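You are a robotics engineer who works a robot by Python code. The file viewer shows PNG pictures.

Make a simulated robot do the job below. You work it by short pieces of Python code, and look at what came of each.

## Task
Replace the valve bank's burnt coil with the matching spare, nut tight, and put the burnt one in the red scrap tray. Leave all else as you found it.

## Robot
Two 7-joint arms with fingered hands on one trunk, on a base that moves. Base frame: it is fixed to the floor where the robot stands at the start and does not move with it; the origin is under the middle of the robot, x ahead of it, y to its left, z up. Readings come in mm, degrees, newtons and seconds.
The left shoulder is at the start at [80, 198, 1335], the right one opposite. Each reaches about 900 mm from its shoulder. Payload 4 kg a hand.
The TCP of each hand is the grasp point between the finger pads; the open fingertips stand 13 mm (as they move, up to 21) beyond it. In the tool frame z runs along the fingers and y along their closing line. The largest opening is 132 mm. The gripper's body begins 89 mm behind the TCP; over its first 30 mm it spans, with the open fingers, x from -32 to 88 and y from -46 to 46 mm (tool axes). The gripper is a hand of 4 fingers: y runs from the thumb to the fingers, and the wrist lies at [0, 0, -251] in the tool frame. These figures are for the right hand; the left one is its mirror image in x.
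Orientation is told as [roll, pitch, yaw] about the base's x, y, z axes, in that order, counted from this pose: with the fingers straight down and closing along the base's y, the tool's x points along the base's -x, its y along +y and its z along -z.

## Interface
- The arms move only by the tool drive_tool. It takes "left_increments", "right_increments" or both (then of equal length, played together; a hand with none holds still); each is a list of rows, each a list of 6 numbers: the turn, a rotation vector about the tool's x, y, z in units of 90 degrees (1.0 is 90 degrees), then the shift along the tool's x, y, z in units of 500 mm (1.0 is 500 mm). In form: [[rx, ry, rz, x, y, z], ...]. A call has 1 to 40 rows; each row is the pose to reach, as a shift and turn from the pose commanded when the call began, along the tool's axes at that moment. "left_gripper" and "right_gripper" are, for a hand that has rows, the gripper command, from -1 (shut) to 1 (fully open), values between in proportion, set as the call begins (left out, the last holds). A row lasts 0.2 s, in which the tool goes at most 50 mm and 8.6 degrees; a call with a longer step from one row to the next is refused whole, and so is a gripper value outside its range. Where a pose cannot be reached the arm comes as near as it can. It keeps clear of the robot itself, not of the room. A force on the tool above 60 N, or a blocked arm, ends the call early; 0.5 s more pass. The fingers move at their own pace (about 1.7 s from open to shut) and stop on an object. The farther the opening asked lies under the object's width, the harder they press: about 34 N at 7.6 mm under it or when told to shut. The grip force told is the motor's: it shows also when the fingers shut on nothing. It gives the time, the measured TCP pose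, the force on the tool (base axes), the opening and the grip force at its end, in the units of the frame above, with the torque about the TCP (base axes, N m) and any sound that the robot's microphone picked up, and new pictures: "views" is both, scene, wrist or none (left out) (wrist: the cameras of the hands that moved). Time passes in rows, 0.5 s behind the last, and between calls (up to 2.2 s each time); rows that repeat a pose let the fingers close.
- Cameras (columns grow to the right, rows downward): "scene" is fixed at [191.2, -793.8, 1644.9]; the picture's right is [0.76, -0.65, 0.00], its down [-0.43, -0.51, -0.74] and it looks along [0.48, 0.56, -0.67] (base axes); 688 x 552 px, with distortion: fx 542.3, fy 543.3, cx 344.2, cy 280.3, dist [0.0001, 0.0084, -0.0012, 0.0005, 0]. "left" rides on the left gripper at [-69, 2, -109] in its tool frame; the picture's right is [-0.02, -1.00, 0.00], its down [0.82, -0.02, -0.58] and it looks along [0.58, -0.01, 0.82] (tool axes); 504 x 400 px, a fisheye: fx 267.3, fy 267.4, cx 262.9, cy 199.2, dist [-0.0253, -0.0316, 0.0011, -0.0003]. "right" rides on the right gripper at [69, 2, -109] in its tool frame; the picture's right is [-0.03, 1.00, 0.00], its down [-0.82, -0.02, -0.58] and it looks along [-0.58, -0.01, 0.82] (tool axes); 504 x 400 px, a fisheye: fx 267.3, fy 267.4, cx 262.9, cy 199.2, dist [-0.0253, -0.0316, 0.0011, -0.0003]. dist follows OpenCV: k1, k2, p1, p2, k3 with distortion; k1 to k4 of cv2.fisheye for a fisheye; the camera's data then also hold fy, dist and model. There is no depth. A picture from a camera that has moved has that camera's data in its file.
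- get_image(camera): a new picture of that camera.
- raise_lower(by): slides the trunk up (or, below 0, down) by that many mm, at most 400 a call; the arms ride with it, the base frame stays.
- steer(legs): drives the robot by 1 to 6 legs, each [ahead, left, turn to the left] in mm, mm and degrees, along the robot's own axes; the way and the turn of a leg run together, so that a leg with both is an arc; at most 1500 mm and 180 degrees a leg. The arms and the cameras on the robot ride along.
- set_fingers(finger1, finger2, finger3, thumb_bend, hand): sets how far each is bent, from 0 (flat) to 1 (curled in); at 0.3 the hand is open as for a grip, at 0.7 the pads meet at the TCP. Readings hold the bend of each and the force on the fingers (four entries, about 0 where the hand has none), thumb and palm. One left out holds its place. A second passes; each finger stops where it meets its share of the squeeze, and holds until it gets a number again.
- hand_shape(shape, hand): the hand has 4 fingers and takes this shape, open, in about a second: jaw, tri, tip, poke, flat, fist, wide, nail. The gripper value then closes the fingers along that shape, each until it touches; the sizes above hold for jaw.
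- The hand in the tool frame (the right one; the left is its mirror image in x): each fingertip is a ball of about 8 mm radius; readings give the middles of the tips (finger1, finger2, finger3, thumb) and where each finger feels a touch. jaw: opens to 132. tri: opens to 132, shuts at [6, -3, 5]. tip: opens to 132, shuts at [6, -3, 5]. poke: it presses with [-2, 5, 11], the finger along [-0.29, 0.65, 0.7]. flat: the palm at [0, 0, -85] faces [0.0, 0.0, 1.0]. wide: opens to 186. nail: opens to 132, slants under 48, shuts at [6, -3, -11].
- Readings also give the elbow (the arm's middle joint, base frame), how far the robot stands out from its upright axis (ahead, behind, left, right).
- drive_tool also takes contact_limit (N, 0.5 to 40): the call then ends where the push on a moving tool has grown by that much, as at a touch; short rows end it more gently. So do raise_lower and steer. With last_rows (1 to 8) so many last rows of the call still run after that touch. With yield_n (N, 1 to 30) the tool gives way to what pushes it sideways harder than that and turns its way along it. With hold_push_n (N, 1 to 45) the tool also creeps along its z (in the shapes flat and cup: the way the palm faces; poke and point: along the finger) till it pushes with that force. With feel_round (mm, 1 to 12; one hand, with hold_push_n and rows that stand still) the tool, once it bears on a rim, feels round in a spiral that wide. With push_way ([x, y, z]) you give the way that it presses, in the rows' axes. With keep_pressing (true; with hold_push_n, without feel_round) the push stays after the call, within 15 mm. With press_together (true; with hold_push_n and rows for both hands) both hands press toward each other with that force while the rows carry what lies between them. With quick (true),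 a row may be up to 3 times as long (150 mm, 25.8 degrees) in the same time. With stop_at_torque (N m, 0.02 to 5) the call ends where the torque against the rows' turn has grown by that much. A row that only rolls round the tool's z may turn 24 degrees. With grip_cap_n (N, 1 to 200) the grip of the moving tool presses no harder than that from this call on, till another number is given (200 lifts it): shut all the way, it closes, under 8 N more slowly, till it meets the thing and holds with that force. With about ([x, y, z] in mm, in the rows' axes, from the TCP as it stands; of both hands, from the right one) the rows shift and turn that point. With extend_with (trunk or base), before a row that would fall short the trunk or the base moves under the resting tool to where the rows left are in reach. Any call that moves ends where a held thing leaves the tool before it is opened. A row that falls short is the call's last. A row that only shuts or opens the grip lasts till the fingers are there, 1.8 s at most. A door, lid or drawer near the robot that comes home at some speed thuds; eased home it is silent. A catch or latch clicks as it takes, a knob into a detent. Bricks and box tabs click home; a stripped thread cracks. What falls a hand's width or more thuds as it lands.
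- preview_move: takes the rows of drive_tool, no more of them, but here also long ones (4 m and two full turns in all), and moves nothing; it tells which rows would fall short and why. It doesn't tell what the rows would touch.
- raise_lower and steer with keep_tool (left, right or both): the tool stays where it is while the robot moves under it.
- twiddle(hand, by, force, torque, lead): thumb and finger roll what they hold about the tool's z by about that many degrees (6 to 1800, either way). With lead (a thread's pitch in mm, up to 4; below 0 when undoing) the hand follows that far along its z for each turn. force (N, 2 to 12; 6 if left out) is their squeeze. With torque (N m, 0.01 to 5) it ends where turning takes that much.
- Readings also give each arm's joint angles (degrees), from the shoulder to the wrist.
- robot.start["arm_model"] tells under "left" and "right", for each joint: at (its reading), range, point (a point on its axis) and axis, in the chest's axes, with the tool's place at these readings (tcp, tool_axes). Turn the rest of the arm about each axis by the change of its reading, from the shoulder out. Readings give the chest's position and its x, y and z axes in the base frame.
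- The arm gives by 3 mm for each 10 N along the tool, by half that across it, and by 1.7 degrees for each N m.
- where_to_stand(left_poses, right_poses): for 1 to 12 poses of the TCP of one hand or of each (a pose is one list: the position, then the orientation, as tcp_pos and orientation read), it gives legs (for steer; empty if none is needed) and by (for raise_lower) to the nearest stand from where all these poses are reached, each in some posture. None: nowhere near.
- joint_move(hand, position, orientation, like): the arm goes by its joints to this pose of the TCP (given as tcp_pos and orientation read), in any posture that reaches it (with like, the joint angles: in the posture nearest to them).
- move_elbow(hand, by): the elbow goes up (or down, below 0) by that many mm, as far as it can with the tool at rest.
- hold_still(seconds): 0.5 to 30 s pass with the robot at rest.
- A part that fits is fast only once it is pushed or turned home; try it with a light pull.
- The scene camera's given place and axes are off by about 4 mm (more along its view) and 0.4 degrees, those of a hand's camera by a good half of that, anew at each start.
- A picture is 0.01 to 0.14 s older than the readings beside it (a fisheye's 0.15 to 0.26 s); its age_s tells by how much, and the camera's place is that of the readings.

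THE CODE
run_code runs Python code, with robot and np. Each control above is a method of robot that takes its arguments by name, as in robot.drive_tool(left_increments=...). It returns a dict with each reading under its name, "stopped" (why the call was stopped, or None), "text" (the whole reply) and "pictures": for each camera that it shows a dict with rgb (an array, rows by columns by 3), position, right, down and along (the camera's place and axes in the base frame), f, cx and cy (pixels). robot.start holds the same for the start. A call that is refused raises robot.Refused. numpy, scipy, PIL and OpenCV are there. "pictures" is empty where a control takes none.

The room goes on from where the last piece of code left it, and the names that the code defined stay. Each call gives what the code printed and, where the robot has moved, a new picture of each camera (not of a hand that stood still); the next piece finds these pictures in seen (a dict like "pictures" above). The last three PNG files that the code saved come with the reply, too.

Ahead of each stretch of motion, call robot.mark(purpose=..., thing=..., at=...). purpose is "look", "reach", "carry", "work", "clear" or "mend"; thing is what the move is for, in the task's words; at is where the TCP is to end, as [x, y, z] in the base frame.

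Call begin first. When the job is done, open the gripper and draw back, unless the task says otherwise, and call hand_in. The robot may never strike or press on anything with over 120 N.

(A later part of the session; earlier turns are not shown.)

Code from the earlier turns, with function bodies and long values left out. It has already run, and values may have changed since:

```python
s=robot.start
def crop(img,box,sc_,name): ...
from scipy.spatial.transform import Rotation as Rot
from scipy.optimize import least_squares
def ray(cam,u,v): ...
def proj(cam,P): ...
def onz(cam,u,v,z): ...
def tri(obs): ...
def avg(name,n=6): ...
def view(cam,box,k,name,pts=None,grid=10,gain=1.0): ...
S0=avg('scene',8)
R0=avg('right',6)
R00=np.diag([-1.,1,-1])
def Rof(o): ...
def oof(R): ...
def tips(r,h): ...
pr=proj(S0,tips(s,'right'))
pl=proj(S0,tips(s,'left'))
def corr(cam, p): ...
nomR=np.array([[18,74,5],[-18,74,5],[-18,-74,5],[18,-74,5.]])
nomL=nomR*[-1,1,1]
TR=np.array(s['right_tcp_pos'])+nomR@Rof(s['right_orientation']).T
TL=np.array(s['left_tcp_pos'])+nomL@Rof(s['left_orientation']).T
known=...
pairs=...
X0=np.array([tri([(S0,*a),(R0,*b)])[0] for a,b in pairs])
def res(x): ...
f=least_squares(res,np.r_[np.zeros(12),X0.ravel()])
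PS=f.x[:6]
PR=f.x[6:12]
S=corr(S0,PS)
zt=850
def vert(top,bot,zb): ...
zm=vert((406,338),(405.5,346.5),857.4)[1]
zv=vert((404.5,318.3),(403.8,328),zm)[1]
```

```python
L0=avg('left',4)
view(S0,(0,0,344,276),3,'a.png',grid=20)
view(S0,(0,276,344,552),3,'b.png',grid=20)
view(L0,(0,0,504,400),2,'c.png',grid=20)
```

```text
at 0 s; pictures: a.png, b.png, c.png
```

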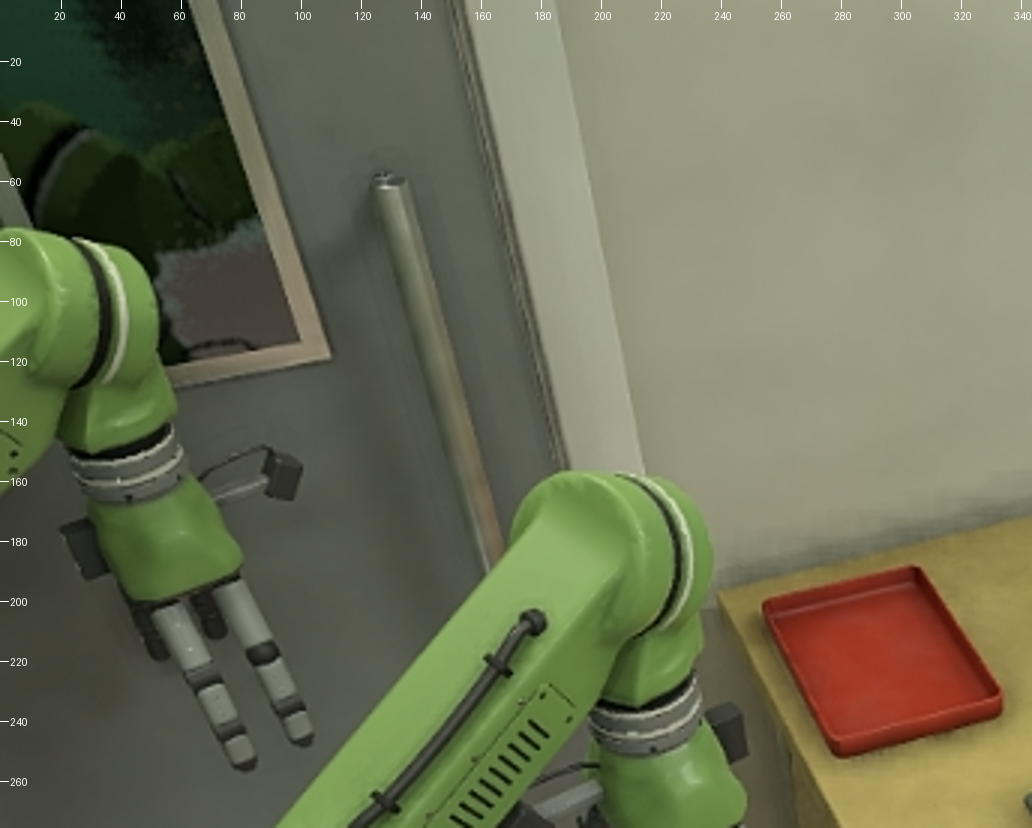

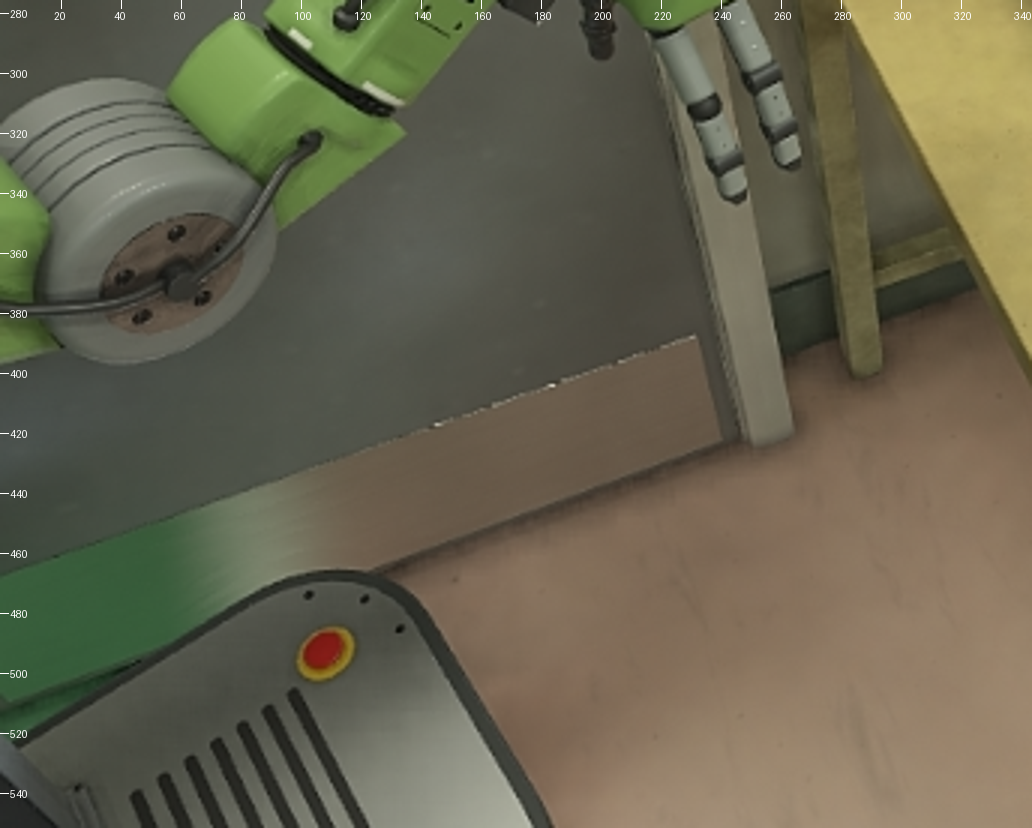

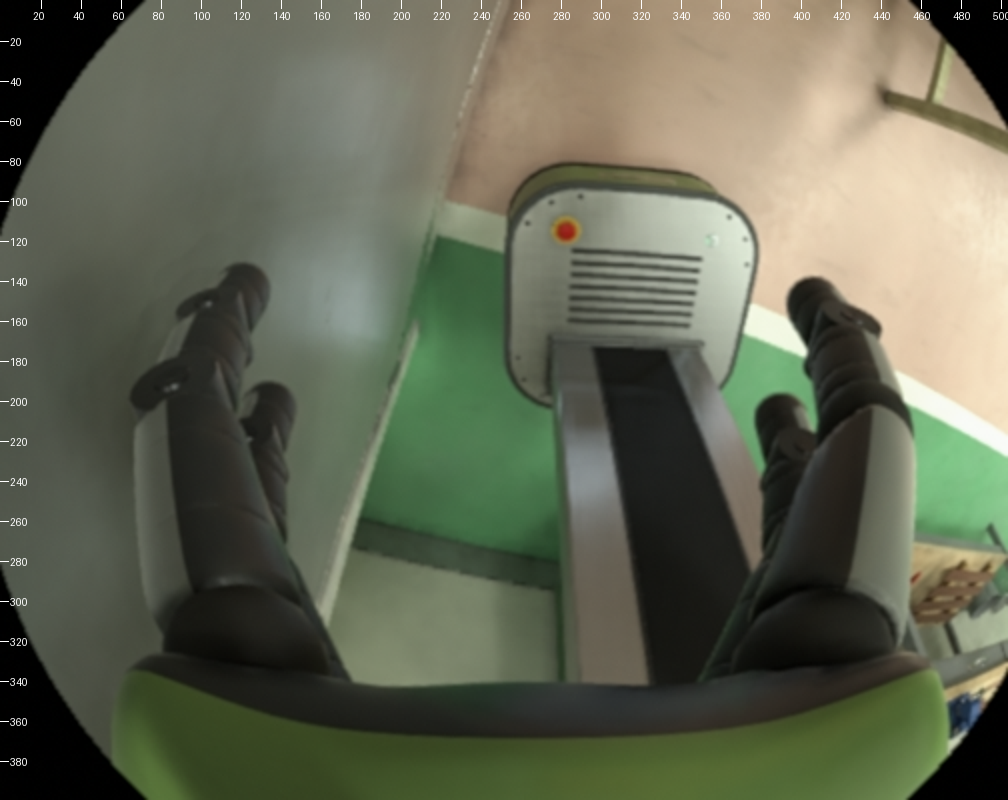

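```python
TH=-16.4
U=np.array([np.cos(np.radians(TH)),np.sin(np.radians(TH)),0]); V=np.array([-U[1],U[0],0]); Z=np.array([0,0,1.])
def uv(P): P=np.array(P); return np.array([P@U,P@V,P[2]])
def xyz(u,v,z): return u*U+v*V+z*Z
Rc=corr(R0,PR)
print('door bottom',[uv(onz(S,*p,10)) for p in [(3,509),(125,465),(240,423)]])
print('frame',[uv(onz(S,*p,0)) for p in [(250,424),(264,421)]])
print('baseboard',[uv(onz(S,*p,0)) for p in [(262,394),(322,373)]])
print('leg',[uv(onz(S,*p,0)) for p in [(284,402),(293,399)]])
print('R floor',[uv(onz(Rc,*p,0)) for p in [(146,76),(348,96),(356,86),(349,124)]])
print('L floor',[uv(onz(L0,*p,0)) for p in [(250,8),(222,100),(178,258),(442,48)]])
def onv(cam,u_,v_,vv):
    o,d=ray(cam,u_,v_); return uv(o+d*(vv-o@V)/(d@V))
def onu(cam,u_,v_,uu):
    o,d=ray(cam,u_,v_); return uv(o+d*(uu-o@U)/(d@U))
for vv in (320,340,360): print('handle',onv(S,129,59,vv),onv(S,163,185,vv))
print('frame edge',[onv(S,*p,378) for p in [(184,0),(214,157),(155,0)]])
for uu in (1000,1050,1100): print('board top',onu(S,543,164,uu))
print('hands',uv(s['left_tcp_pos']),uv(s['right_tcp_pos']))
AM=s['arm_model']
def fk(h,q,chest=(np.zeros(3),np.eye(3)),allp=False):
    m=AM[h]; R=np.eye(3); t=np.zeros(3); pts=[]
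    for i in range(7):
        p=np.array(m['point'][i]); a=np.array(m['axis'][i]); a=a/np.linalg.norm(a)
        pts.append(R@p+t)
        Ri=Rot.from_rotvec(a*np.radians(q[i]-m['at'][i])).as_matrix()
        t=R@(p-Ri@p)+t; R=R@Ri
    P=R@np.array(m['tcp'])+t; Rt=R@np.array(m['tool_axes']).T
    c,C=chest
    if allp: return C@P+c,C@Rt,np.array(pts)@C.T+c
    return C@P+c,C@Rt
def chest_of(r): return np.array(r['chest position']),np.array(r['chest axes']).T
print(fk('left',s['left_joint angles'],chest_of(s)),fk('right',s['right_joint angles'],chest_of(s)))
```

```text
door bottom [array([-247.76,  392.18,   10.  ]), array([110.09, 388.84,  10.  ]), array([493.49, 387.64,  10.  ])]
frame [array([524.54, 376.36,   0.  ]), array([572.47, 367.96,   0.  ])]
baseboard [array([600.46, 478.61,   0.  ]), array([835.  , 476.97,   0.  ])]
leg [array([661.95, 413.47,   0.  ]), array([695.77, 412.31,   0.  ])]
R floor [array([ 677.46, -465.33,    0.  ]), array([563.64, 372.33,   0.  ]), array([509.79, 389.91,   0.  ]), array([680.02, 423.34,   0.  ])]
L floor [array([442.79, 389.76,   0.  ]), array([ 24.81, 383.67,   0.  ]), array([-1015.77,   440.63,     0.  ]), array([ 681.26, -474.53,    0.  ])]
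handle [ 451.79  320.   1278.26] [ 451.29  320.   1021.68]
handle [ 452.65  340.   1271.22] [ 452.14  340.   1009.63]
handle [ 453.51  360.   1264.18] [452.99 360.   997.59]
frame edge [array([ 573.15,  378.  , 1343.64]), array([ 573.69,  378.  , 1026.78]), array([ 523.3 ,  378.  , 1349.41])]
board top [1000.   -143.14 1187.29]
board top [1050.    -95.69 1149.15]
board top [1100.    -48.25 1111.01]
hands [268.98 281.81 995.4 ] [492.53  -7.75 950.7 ]
(array([334.3 , 194.37, 996.64]), array([[-1.,  0.,  0.],
       [ 0.,  1.,  0.],
       [-0.,  0., -1.]])) (array([ 468.41, -147.7 ,  953.03]), array([[-1.,  0.,  0.],
       [ 0.,  1.,  0.],
       [-0.,  0., -1.]]))
at 0 s; pictures: none, as the robot has not moved
```

```python
def ik(h,P,R,chest,q0,w=0.02):
    rg=np.array(AM[h]['range']); q0=np.clip(q0,rg[:,0]+.5,rg[:,1]-.5)
    lo=rg[:,0].copy(); hi=rg[:,1].copy(); lo[6]=-400; hi[6]=400
    def f(q):
        p,r=fk(h,q,chest); return np.r_[p-P,np.degrees(Rot.from_matrix(r@R.T).as_rotvec())*3,w*(q-q0)[:4]]
    o=least_squares(f,q0,bounds=(lo,hi)); return o.x,np.linalg.norm(o.fun[:6])
def test(u0,v0,zc):
    ch=(np.array([u0,v0,zc]),np.eye(3)); print('stand',u0,v0,zc)
    ql=np.array(s['left_joint angles']); qr=np.array(s['right_joint angles'])
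    for h,n,P,y in [('right','nut',(825,-17,950),0),('right','nutup',(825,-17,1030),0),('right','wait',(760,-220,1030),0),
                    ('left','wait',(740,200,1020),0),('left','coil',(825,-17,925),0),('left','coilup',(825,-17,1010),0),('left','red',(740,290,880),0),('left','spareup',(1014,376,970),24.4),('left','spare',(1014,376,875),24.4)]:
        q,e=ik(h,np.array(P,float),Rof([0,0,y]),ch,ql if h=='left' else qr)
        pts=fk(h,q,ch,True)[2]
        print(h,n,q.round(0),round(e,1),'elbow',pts[3].round(0))
test(400,0,1335); test(440,0,1335); test(430,0,1400)
```

```text
stand 400 0 1335
right nut [-28. -16.  65.  69. 107. 163.  44.] 0.0 elbow [ 571. -150. 1091.]
right nutup [-28. -24.  95.  48. 106. 164.  43.] 4.1 elbow [ 570. -150. 1162.]
right wait [  5. -59.  95.  87. 106. 164.  11.] 18.0 elbow [ 462. -196. 1134.]
left wait [   1.  -64.   95.   90.   74. -164.  164.] 11.9 elbow [ 445.  197. 1136.]
left coil [ -32.  -19.   76.   51.   53. -138.  175.] 0.0 elbow [ 569.  142. 1116.]
left coilup [ -32.  -17.   86.   49.   74. -164.  196.] 0.0 elbow [ 582.  134. 1150.]
left red [  20.  -57.   86.   71.   43. -124.  114.] 0.0 elbow [ 451.  188. 1115.]
left spareup [  18.   32.   42.   30.   48. -131.  144.] 0.0 elbow [ 725.  280. 1181.]
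left spare [  18.   33.   32.   26.   36. -111.  132.] 0.1 elbow [ 724.  279. 1156.]
stand 440 0 1335
right nut [-31. -26.  70.  74. 106. 164.  46.] 0.0 elbow [ 578. -162. 1090.]
right nutup [-31. -36.  95.  63. 106. 164.  46.] 13.4 elbow [ 573. -165. 1144.]
right wait [  5. -66.  93.  95. 106. 164.  10.] 20.6 elbow [ 474. -194. 1134.]
left wait [   1.  -66.   83.  107.   74. -164.  164.] 23.1 elbow [ 448.  197. 1116.]
left coil [ -35.  -29.   81.   56.   53. -139.  178.] 0.0 elbow [ 579.  155. 1114.]
left coilup [ -35.  -28.   93.   53.   74. -164.  199.] 0.0 elbow [ 591.  147. 1150.]
left red [  23.  -66.   84.   81.   43. -123.  110.] 0.0 elbow [ 457.  172. 1118.]
left spareup [  20.   19.   54.   35.   53. -138.  147.] 0.0 elbow [ 731.  274. 1161.]
left spare [  20.   18.   45.   32.   39. -117.  134.] 0.0 elbow [ 725.  272. 1133.]
stand 430 0 1400
right nut [-30. -24.  62.  70. 126. 140.  66.] 0.0 elbow [ 564. -166. 1137.]
right nutup [-30. -26.  76.  68. 106. 164.  45.] 0.0 elbow [ 576. -159. 1170.]
right wait [  5. -56.  81.  92. 106. 164.  11.] 0.0 elbow [ 475. -195. 1170.]
left wait [   1.  -66.   85.   93.   61. -149.  150.] 0.0 elbow [ 445.  197. 1186.]
left coil [ -34.  -26.   74.   51.   43. -123.  167.] 0.0 elbow [ 571.  155. 1163.]
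left coilup [ -34.  -26.   82.   56.   58. -145.  182.] 0.0 elbow [ 579.  150. 1184.]
left red [  22.  -61.   81.   69.   34. -108.  103.] 0.0 elbow [ 457.  177. 1173.]
left spareup [  19.   21.   46.   32.   42. -122.  137.] 0.0 elbow [ 724.  274. 1211.]
left spare [  19.   26.   32.   27.   32. -102.  127.] 0.1 elbow [ 731.  276. 1191.]
at 0 s; pictures: none, as the robot has not moved
```

```python
def show(r,hs=('left','right')):
    print('t',r['time_s'],'stopped',r['stopped'])
    for h in hs:
        if h+'_tcp_pos' in r:
            print(h,'uvz',uv(r[h+'_tcp_pos']),'ori',np.array(r[h+'_orientation'])-[0,0,TH],'F',r.get(h+'_wrist_force'),'M',r.get(h+'_moment'),'w',r.get(h+'_grip_width'),'gf',r.get(h+'_gripper_force'),'q',r.get(h+'_joint angles'))
robot.mark(purpose='reach',thing='nut of the burnt coil',at=xyz(895,-151,1016).tolist())
r=robot.raise_lower(by=65); show(r)
r=robot.steer(legs=[[40,-12,-16.4],[385,0,0]]); show(r); print(r['text'])
```

```text
t 1.3 stopped None
left uvz [ 268.72  281.63 1059.6 ] ori [ 0.   0.  16.4] F [-0.2, 0.2, -0.2] M [-0.02, 0.0, -0.01] w 131.5 gf 0.0 q [-0.7, -64.0, 96.0, 85.9, 73.5, -163.2, 164.3]
right uvz [ 494.13   -8.22 1014.7 ] ori [-0.1  0.2 16.5] F [0.4, -0.5, -0.1] M [0.01, 0.01, 0.01] w 131.9 gf 0.1 q [-7.3, -15.8, 66.1, 67.6, 106.1, 163.5, 23.4]
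t 5.2 stopped None
left uvz [ 759.42  185.88 1061.1 ] ori [-0.1  0.  -0.2] F [-0.2, 0.4, 0.0] M [0.0, 0.01, -0.03] w 131.5 gf 0.1 q [-0.7, -64.2, 96.1, 86.0, 73.6, -163.3, 164.3]
right uvz [ 892.74 -155.89 1017.2 ] ori [ 0.   0.  -0.2] F [0.7, 0.1, -0.6] M [0.0, 0.02, 0.0] w 131.9 gf 0.1 q [-7.4, -16.1, 66.6, 67.5, 106.0, 163.7, 23.3]
time_s: 5.2
left_tcp_pos: [781.0, -36.1, 1061.1]
left_orientation: [-0.1, 0.0, -16.6]
left_wrist_force: [-0.2, 0.4, 0.0]
left_moment: [0.0, 0.01, -0.03]
left_grip_width: 131.5
left_gripper_force: 0.1
left_shape: jaw
left_bend: [0.3, 0.3, 0.3, 0.3]
left_finger forces: [0.0, 0.1, 0.0, 0.0, 0.0, 0.0]
left_fingertips: [[-17.5, 73.5, 4.7], [17.6, 74.3, 5.3], [18.3, -74.0, 5.6], [-18.2, -73.6, 4.7]]
left_joint angles: [-0.7, -64.2, 96.1, 86.0, 73.6, -163.3, 164.3]
left_elbow: [508.2, 50.7, 1201.5]
right_tcp_pos: [812.4, -401.6, 1017.2]
right_orientation: [0.0, 0.0, -16.6]
right_wrist_force: [0.7, 0.1, -0.6]
right_moment: [0.0, 0.02, 0.0]
right_grip_width: 131.9
right_gripper_force: 0.1
right_shape: jaw
right_bend: [0.3, 0.3, 0.3, 0.3]
right_finger forces: [0.1, 0.0, 0.1, 0.0, 0.1, 0.0]
right_fingertips: [[17.3, 73.6, 5.1], [-18.4, 74.5, 5.1], [-18.2, -74.0, 6.1], [18.5, -74.4, 4.7]]
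right_joint angles: [-7.4, -16.1, 66.6, 67.5, 106.0, 163.7, 23.3]
right_elbow: [527.9, -354.6, 1156.2]
trunk travel left (down, up): [-807.0, 33.0]
robot x, y, heading: [402.8, -131.0, -16.8]
stands out: [527.0, 275.0, 278.0, 275.0]
chest position: [403.6, -127.1, 1397.3]
chest axes: [[0.9586, -0.2848, 0.0004], [0.2848, 0.9586, -0.0002], [-0.0004, 0.0003, 1.0]]
at 5 s; pictures: scene, right, left
```

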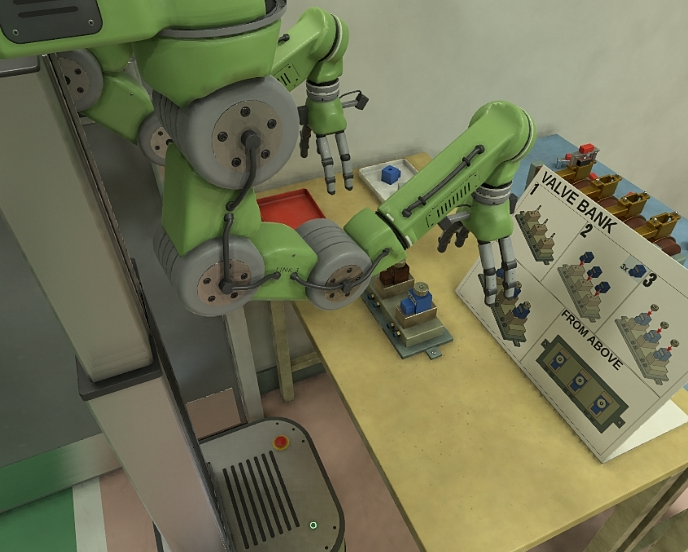

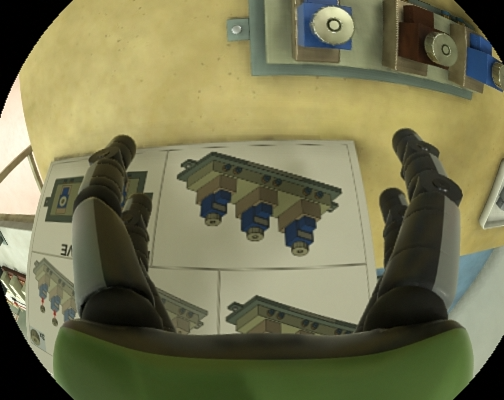

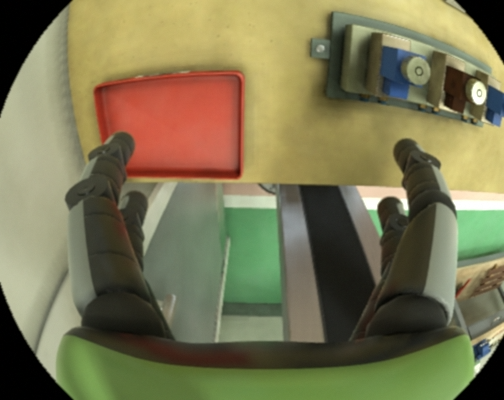

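```python
r1=r
S1=avg('scene',5); R1=avg('right',5); L1=avg('left',5)
view(R1,(215,0,504,110),5,'a.png'); view(L1,(300,0,504,140),7,'b.png'); view(S1,(290,130,530,320),6,'c.png',np.r_[proj(corr(S1,PS),tips(r1,'right')),proj(corr(S1,PS),tips(r1,'left'))])
```

```text
at 5 s; pictures: a.png, b.png, c.png
```

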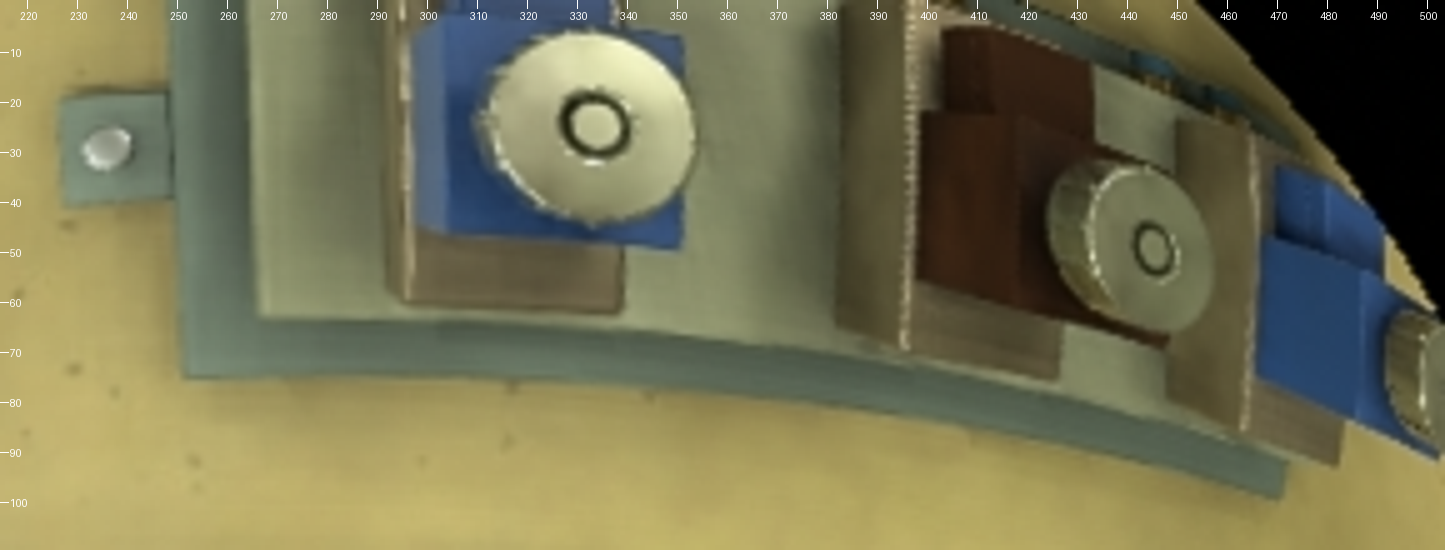

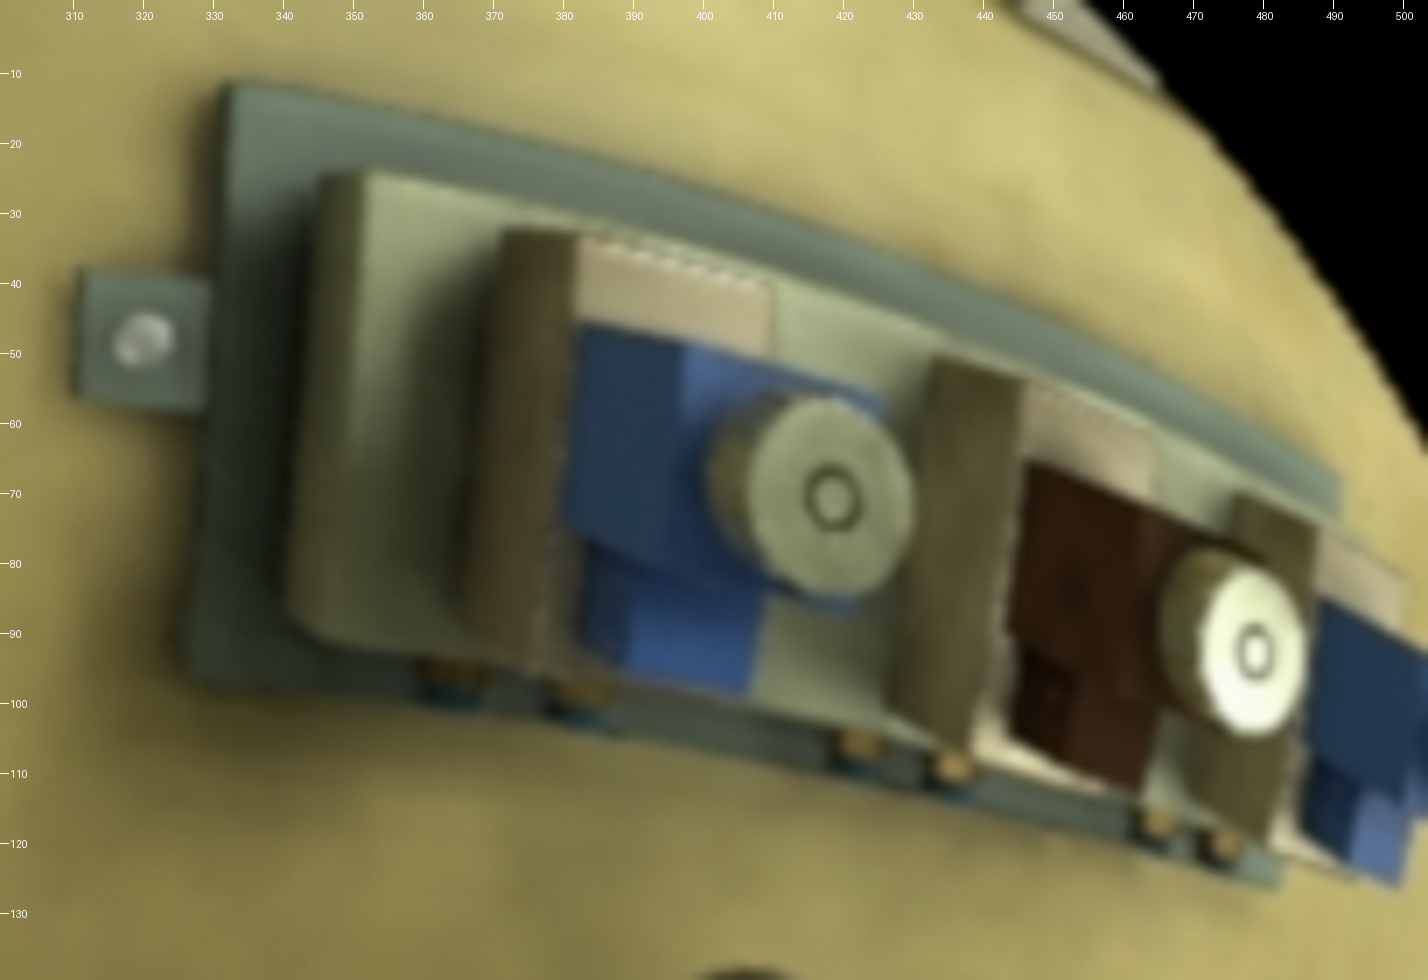

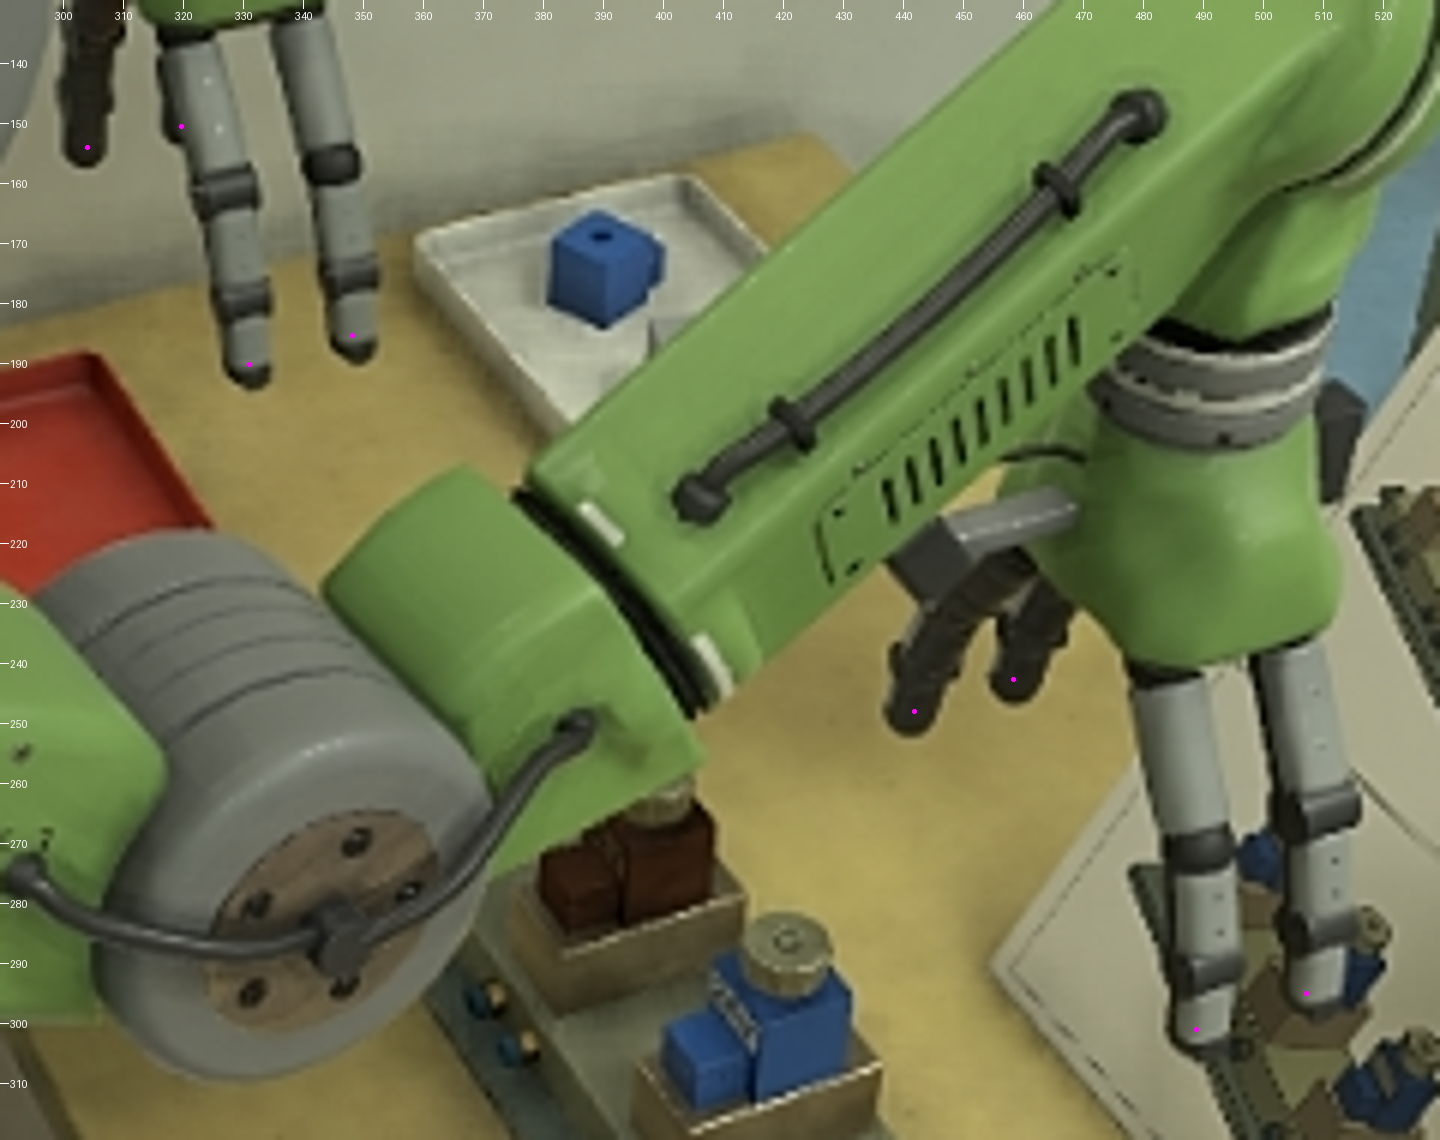

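```python
CAM={'S0':(S0,'s'),'S1':(S1,'s'),'R0':(R0,'r'),'R1':(R1,'r'),'L0':(L0,'l'),'L1':(L1,'l')}
def nomt(r,h): return np.array(r[h+'_tcp_pos'])+(nomR if h=='right' else nomL)@Rof(r[h+'_orientation']).T
KN=[('S0',k[2],k[3],k[4]) if k[0]=='s' else ('R0',k[2],k[3],k[4]) for k in known]
T1R=nomt(r1,'right');T1L=nomt(r1,'left')
KN+=[('S1',T1R[0],(441.3,247.8),.8),('S1',T1R[1],(458.5,242.5),.8),('S1',T1R[2],(508.3,293.5),1.2),('S1',T1R[3],(489.5,300.3),1.2),
     ('S1',T1L[1],(303.6,153.6),.8),('S1',T1L[2],(330.8,190.2),.8),('S1',T1L[3],(348.5,186),.8)]
KN+=[('L1',T1L[0],(121.5,143.5),3),('L1',T1L[1],(135,202),3),('L1',T1L[2],(389.5,208.5),3),('L1',T1L[3],(405.5,150.5),3)]
PT={'nutM':{'S0':(398.3,258.4),'R1':(445.2,49.3),'L1':(478.6,92.6)},
'nutR':{'S0':(420.8,286.5),'R1':(333.6,24.5)},
'nutL':{'S0':(378.3,233),'L1':(418.3,70.6)},
'screwR':{'S0':(433.3,351.7),'R1':(235.7,29)},
'pBR':{'S0':(452.3,338.5),'R1':(251.3,75),'L1':(490.8,68)},
'pBL':{'R1':(471,99.3),'L1':(332.5,11.5)},
'pFL':{'S0':(341,265.5),'R0':(294.5,313),'L1':(327.5,97)},
'mBR':{'S0':(443,325.5),'R1':(266,63)},
'vRBR':{'S0':(436.3,306.8),'R1':(295.8,59.7)},
'vMBR':{'S0':(413.8,278.3),'R1':(395.3,69.3),'L1':(464.5,62)},
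'vLBR':{'S0':(393.8,252.8),'R1':(463,85.5),'L1':(409.8,39.7)},
'vMBL':{'R1':(426,75.3),'L1':(445.5,53.8)},
'vLBL':{'R1':(482,92.5),'L1':(382.3,33)},
'cMBR':{'S0':(409,266.5),'R1':(417,62.5)},
'cRBR':{'S0':(431.3,295),'R1':(303.5,46)},
'tab':{'S0':(238.5,197.3),'R0':(481.5,270)}}
for i,(a,b) in enumerate(pairs[1:5]): PT['fit%d'%i]={'S0':a,'R0':b}
LEVEL=[['nutM','nutR','nutL'],['pBR','pBL','pFL'],['vRBR','vMBR','vLBR','vMBL','vLBL'],['cMBR','cRBR']]
def BA(verbose=True):
    global PC,XP,CC
    names=list(PT); wc=[k for k in CAM if CAM[k][1]!='s']
    X0=np.array([tri([(CAM[c][0],*p) for c,p in PT[n].items()])[0] for n in names])
    n0=18+6*len(wc)
    def cams(x):
        pc={'s':x[:6],'r':x[6:12],'l':x[12:18]}
        return pc,{k:corr(c,pc[g]+(x[18+6*wc.index(k):24+6*wc.index(k)] if k in wc else 0)) for k,(c,g) in CAM.items()}
    def res(x):
        pc,cc=cams(x); X=dict(zip(names,x[n0:].reshape(-1,3)))
        out=[x[:3]/.4,x[3:6]/[4,4,6],x[6:9]/.25,x[9:12]/2.4,x[12:15]/.25,x[15:18]/2.4,(x[18:n0].reshape(-1,6)/[.08,.08,.08,.3,.3,.3]).ravel()]
        for c,P,p,sg in KN: out.append((proj(cc[c],P)[0]-p)/sg)
        for n in names:
            for c,p in PT[n].items(): out.append((proj(cc[c],X[n])[0]-p)/(.5 if c[0]=='S' else .7))
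        for L in LEVEL:
            z=np.array([X[n][2] for n in L]); out.append((z-z.mean())/.3)
        return np.concatenate(out)
    f=least_squares(res,np.r_[np.zeros(n0),X0.ravel()],loss='soft_l1')
    PC,CC=cams(f.x); XP=dict(zip(names,f.x[n0:].reshape(-1,3)))
    if verbose:
        print(PC,'rms',np.sqrt(np.mean(f.fun**2)))
        for n in names: print(n,uv(XP[n]),{c:tuple((proj(CC[c],XP[n])[0]-p).round(1).tolist()) for c,p in PT[n].items()})
        print([(c,tuple((proj(CC[c],P)[0]-p).round(1).tolist())) for c,P,p,sg in KN])
BA()
```

```text
{'s': array([-0.61, -0.08,  0.32, -0.64,  1.92,  7.62]), 'r': array([-0.39, -0.15, -0.05, -0.53,  3.13,  1.8 ]), 'l': array([-0.01, -0.09, -0.04,  0.79,  1.28,  2.38])} rms 0.4397029035077698
nutM [817.34 -28.29 966.21] {'S0': (-0.2, -0.1), 'R1': (-0.2, 0.1), 'L1': (-0.1, 0.0)}
nutR [ 817.32 -112.69  966.19] {'S0': (-0.5, -0.3), 'R1': (-0.2, 0.2)}
nutL [817.46  56.69 966.19] {'S0': (-0.2, 0.0), 'L1': (0.1, -0.1)}
screwR [ 817.59 -179.91  857.42] {'S0': (0.0, 0.0), 'R1': (0.0, -0.0)}
pBR [ 866.42 -167.13  859.84] {'S0': (0.0, -0.7), 'R1': (-0.4, -0.3), 'L1': (-0.2, -0.2)}
pBL [866.   111.29 859.9 ] {'R1': (-0.3, -0.4), 'L1': (-0.1, -0.3)}
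pFL [757.67 109.5  859.86] {'S0': (-0.3, -0.3), 'R0': (-0.1, -0.3), 'L1': (0.2, -0.2)}
mBR [ 851.84 -152.05  885.71] {'S0': (0.1, 0.0), 'R1': (0.1, -0.1)}
vRBR [ 846.05 -129.53  916.92] {'S0': (-0.3, 0.0), 'R1': (-0.1, 0.2)}
vMBR [846.4  -44.59 916.94] {'S0': (-0.2, 0.1), 'R1': (-0.2, 0.3), 'L1': (-0.2, 0.1)}
vLBR [846.8   39.96 916.87] {'S0': (-0.2, 0.1), 'R1': (0.1, 1.1), 'L1': (0.1, 0.5)}
vMBL [845.97 -11.14 916.92] {'R1': (-0.1, 0.1), 'L1': (-0.1, 0.1)}
vLBL [845.99  73.09 916.9 ] {'R1': (0.0, 0.1), 'L1': (0.0, 0.1)}
cMBR [833.98 -43.91 951.59] {'S0': (0.2, 0.1), 'R1': (0.2, -0.1)}
cRBR [ 832.9  -128.37  951.6 ] {'S0': (0.2, 0.1), 'R1': (0.1, -0.1)}
tab [629.05 465.43 850.88] {'S0': (0.1, 0.1), 'R0': (0.2, 0.0)}
fit0 [762.36  68.69 875.38] {'S0': (0.0, 0.2), 'R0': (0.1, 0.2)}
fit1 [762.73  44.52 875.94] {'S0': (0.0, 0.1), 'R0': (0.1, 0.1)}
fit2 [762.92 -15.85 875.98] {'S0': (-0.0, 0.2), 'R0': (0.1, 0.3)}
fit3 [762.99 -40.3  875.27] {'S0': (0.0, -0.1), 'R0': (-0.0, -0.1)}
[('S0', (-0.1, 0.5)), ('S0', (0.1, -0.0)), ('S0', (0.0, -0.1)), ('S0', (0.1, 0.1)), ('S0', (-0.1, 0.3)), ('S0', (0.1, -0.5)), ('R0', (3.5, -0.3)), ('R0', (2.9, -2.5)), ('R0', (-0.1, -1.8)), ('R0', (0.0, -0.1)), ('S1', (0.7, 0.1)), ('S1', (0.5, 0.3)), ('S1', (-0.2, 1.2)), ('S1', (0.2, 0.7)), ('S1', (0.5, 0.2)), ('S1', (0.6, -0.5)), ('S1', (0.0, -0.6)), ('L1', (-0.3, 1.4)), ('L1', (0.3, -0.5)), ('L1', (-0.4, -1.1)), ('L1', (0.7, 1.5))]
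at 5 s; pictures: none, as the robot has not moved
```

```python
NUT=uv(XP['nutM'])
robot.mark(purpose='reach',thing='nut of the burnt coil',at=xyz(NUT[0],NUT[1],962).tolist())
r=robot.hand_shape(shape='tip',hand='right'); print(r['text'])
```

```text
time_s: 6.1
left_tcp_pos: [782.8, -34.7, 1059.7]
left_orientation: [-0.1, 0.1, -16.6]
left_wrist_force: [0.0, 0.8, -0.4]
left_moment: [0.01, 0.0, 0.02]
left_grip_width: 131.5
left_gripper_force: 0.0
left_shape: jaw
left_bend: [0.3, 0.3, 0.3, 0.3]
left_finger forces: [0.0, 0.0, 0.1, 0.0, 0.1, 0.1]
left_fingertips: [[-17.5, 73.5, 4.7], [17.6, 74.3, 5.3], [18.3, -74.0, 5.6], [-18.2, -73.6, 4.7]]
left_joint angles: [-0.7, -63.9, 96.1, 85.7, 73.6, -163.3, 164.3]
left_elbow: [506.4, 48.0, 1199.0]
right_tcp_pos: [813.9, -402.5, 1015.7]
right_orientation: [0.0, 0.2, -16.6]
right_wrist_force: [-0.9, -0.1, -0.3]
right_moment: [-0.03, 0.01, -0.02]
right_grip_width: 131.9
right_gripper_force: 0.1
right_shape: tip
right_bend: [0.3, 0.3, 0.3, 0.3]
right_finger forces: [0.0, 0.1, 0.0, 0.1, 0.0, 0.0]
right_fingertips: [[17.3, 73.6, 5.1], [-18.4, 74.5, 5.1], [-18.2, -74.0, 6.1], [18.5, -74.4, 4.7]]
right_joint angles: [-7.3, -15.9, 66.4, 67.4, 106.0, 163.7, 23.4]
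right_elbow: [532.1, -355.2, 1157.5]
trunk travel left (down, up): [-807.0, 33.0]
robot x, y, heading: [402.9, -131.0, -16.8]
stands out: [530.0, 275.0, 278.0, 275.0]
chest position: [406.6, -126.9, 1398.2]
chest axes: [[0.9586, -0.2848, -0.0012], [0.2848, 0.9586, -0.0001], [0.0012, -0.0002, 1.0]]
at 6 s; pictures: scene
```

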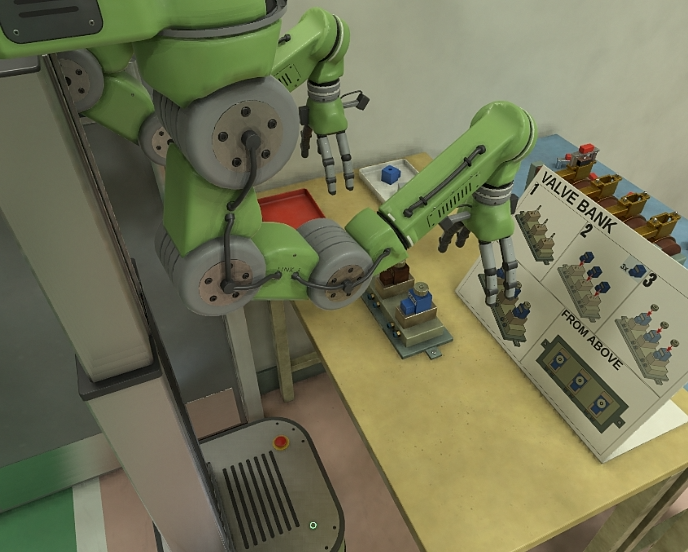

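```python
def pose(r,h): return np.array(r[h+'_tcp_pos'],float),Rof(r[h+'_orientation'])
def Ry(yaw,roll=0,pitch=0): return Rot.from_euler('z',TH,degrees=True).as_matrix()@Rof([roll,pitch,yaw])
def yaw_of(r,h): return r[h+'_orientation'][2]-TH
def rows_from(P0,R0_,poses):
    out=[]
    for P,R in poses:
        out.append(np.r_[Rot.from_matrix(R0_.T@R).as_rotvec()/(np.pi/2),R0_.T@(P-P0)/500].tolist())
    return out
def ease(n,a=.6):
    t=np.arange(1,n+1)/n; return t-a*np.sin(2*np.pi*t)/(2*np.pi)
def curve(W,n,a=.6,smooth=True):
    # W: list of [u,v,z,yaw]; corners rounded (Chaikin), even pace with soft ends
    W=np.array(W,float)
    if smooth and len(W)>2:
        for _ in range(3):
            Q=[W[0]]
            for i in range(len(W)-1):
                if i>0: Q.append(.75*W[i]+.25*W[i+1])
                if i<len(W)-2: Q.append(.25*W[i]+.75*W[i+1])
            Q.append(W[-1]); W=np.array(Q)
    d=np.diff(W,axis=0); L=np.r_[0,np.cumsum(np.maximum(np.linalg.norm(d[:,:3],axis=1),np.abs(d[:,3])*5.5)+1e-9)]
    ss=ease(n,a)*L[-1]
    return np.stack([np.interp(ss,L,W[:,k]) for k in range(4)],1)
def here(r,h): return np.r_[uv(r[h+'_tcp_pos']),yaw_of(r,h)]
def mk(r,h,C):
    P0,R0_=pose(r,h); return rows_from(P0,R0_,[(xyz(*c[:3]),Ry(c[3])) for c in C])
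def gv(w): return float(np.clip(2*w/132-1,-1,1))
C=curve([here(r,'right'),[NUT[0]+6,NUT[1]+3,1005,0]],7)
r=robot.drive_tool(right_increments=mk(r,'right',C),right_gripper=gv(44)); show(r,['right']); print(r['right_fingertips'],r['right_bend'])
```

```text
t 8.5 stopped None
right uvz [ 820.54  -24.63 1006.3 ] ori [ 0.   0.2 -0.2] F [-0.3, -0.4, -0.2] M [0.0, 0.04, -0.02] w 43.1 gf 0.1 q [-29.7, -21.5, 64.2, 75.6, 104.8, 165.0, 44.5]
[[18.3, 30.0, 5.9], [-18.3, 30.3, 4.9], [-18.0, -29.8, 5.0], [17.0, -29.8, 5.4]] [0.57, 0.57, 0.57, 0.57]
at 9 s; pictures: scene, right
```

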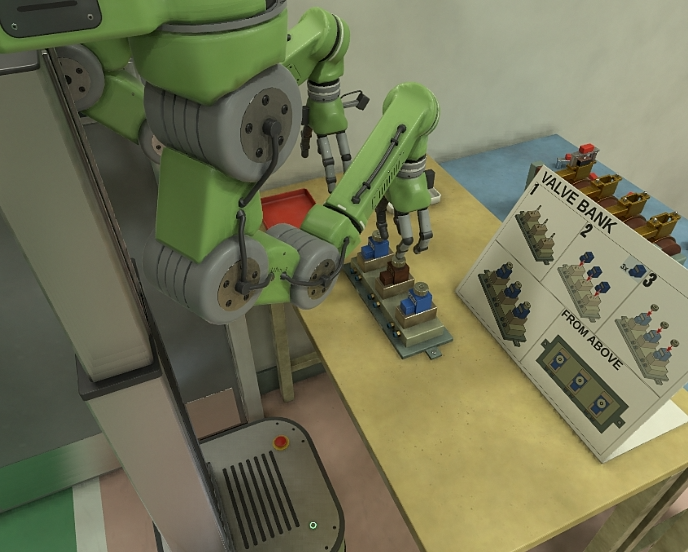

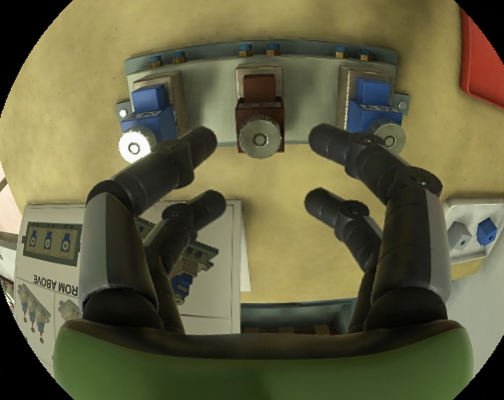

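```python
r2=robot.hold_still(seconds=0.5) if False else r
g=robot.get_image(camera='right'); print(g['text'])
R2=avg('right',6); S2=avg('scene',5); L2=avg('left',5)
view(R2,(175,55,355,235),7,'a.png',proj(corr(R2,PC['r']),np.r_[nomt(r,'right')*0+tips(r,'right'),[XP['nutM']]]),gain=1.5)
view(R2,(105,30,425,180),4,'b.png',gain=1.2)
view(S2,(355,195,455,305),10,'c.png',proj(corr(S2,PC['s']),tips(r,'right')),gain=1.4)
```

```text
taken
at 9 s; pictures: a.png, b.png, c.png
```

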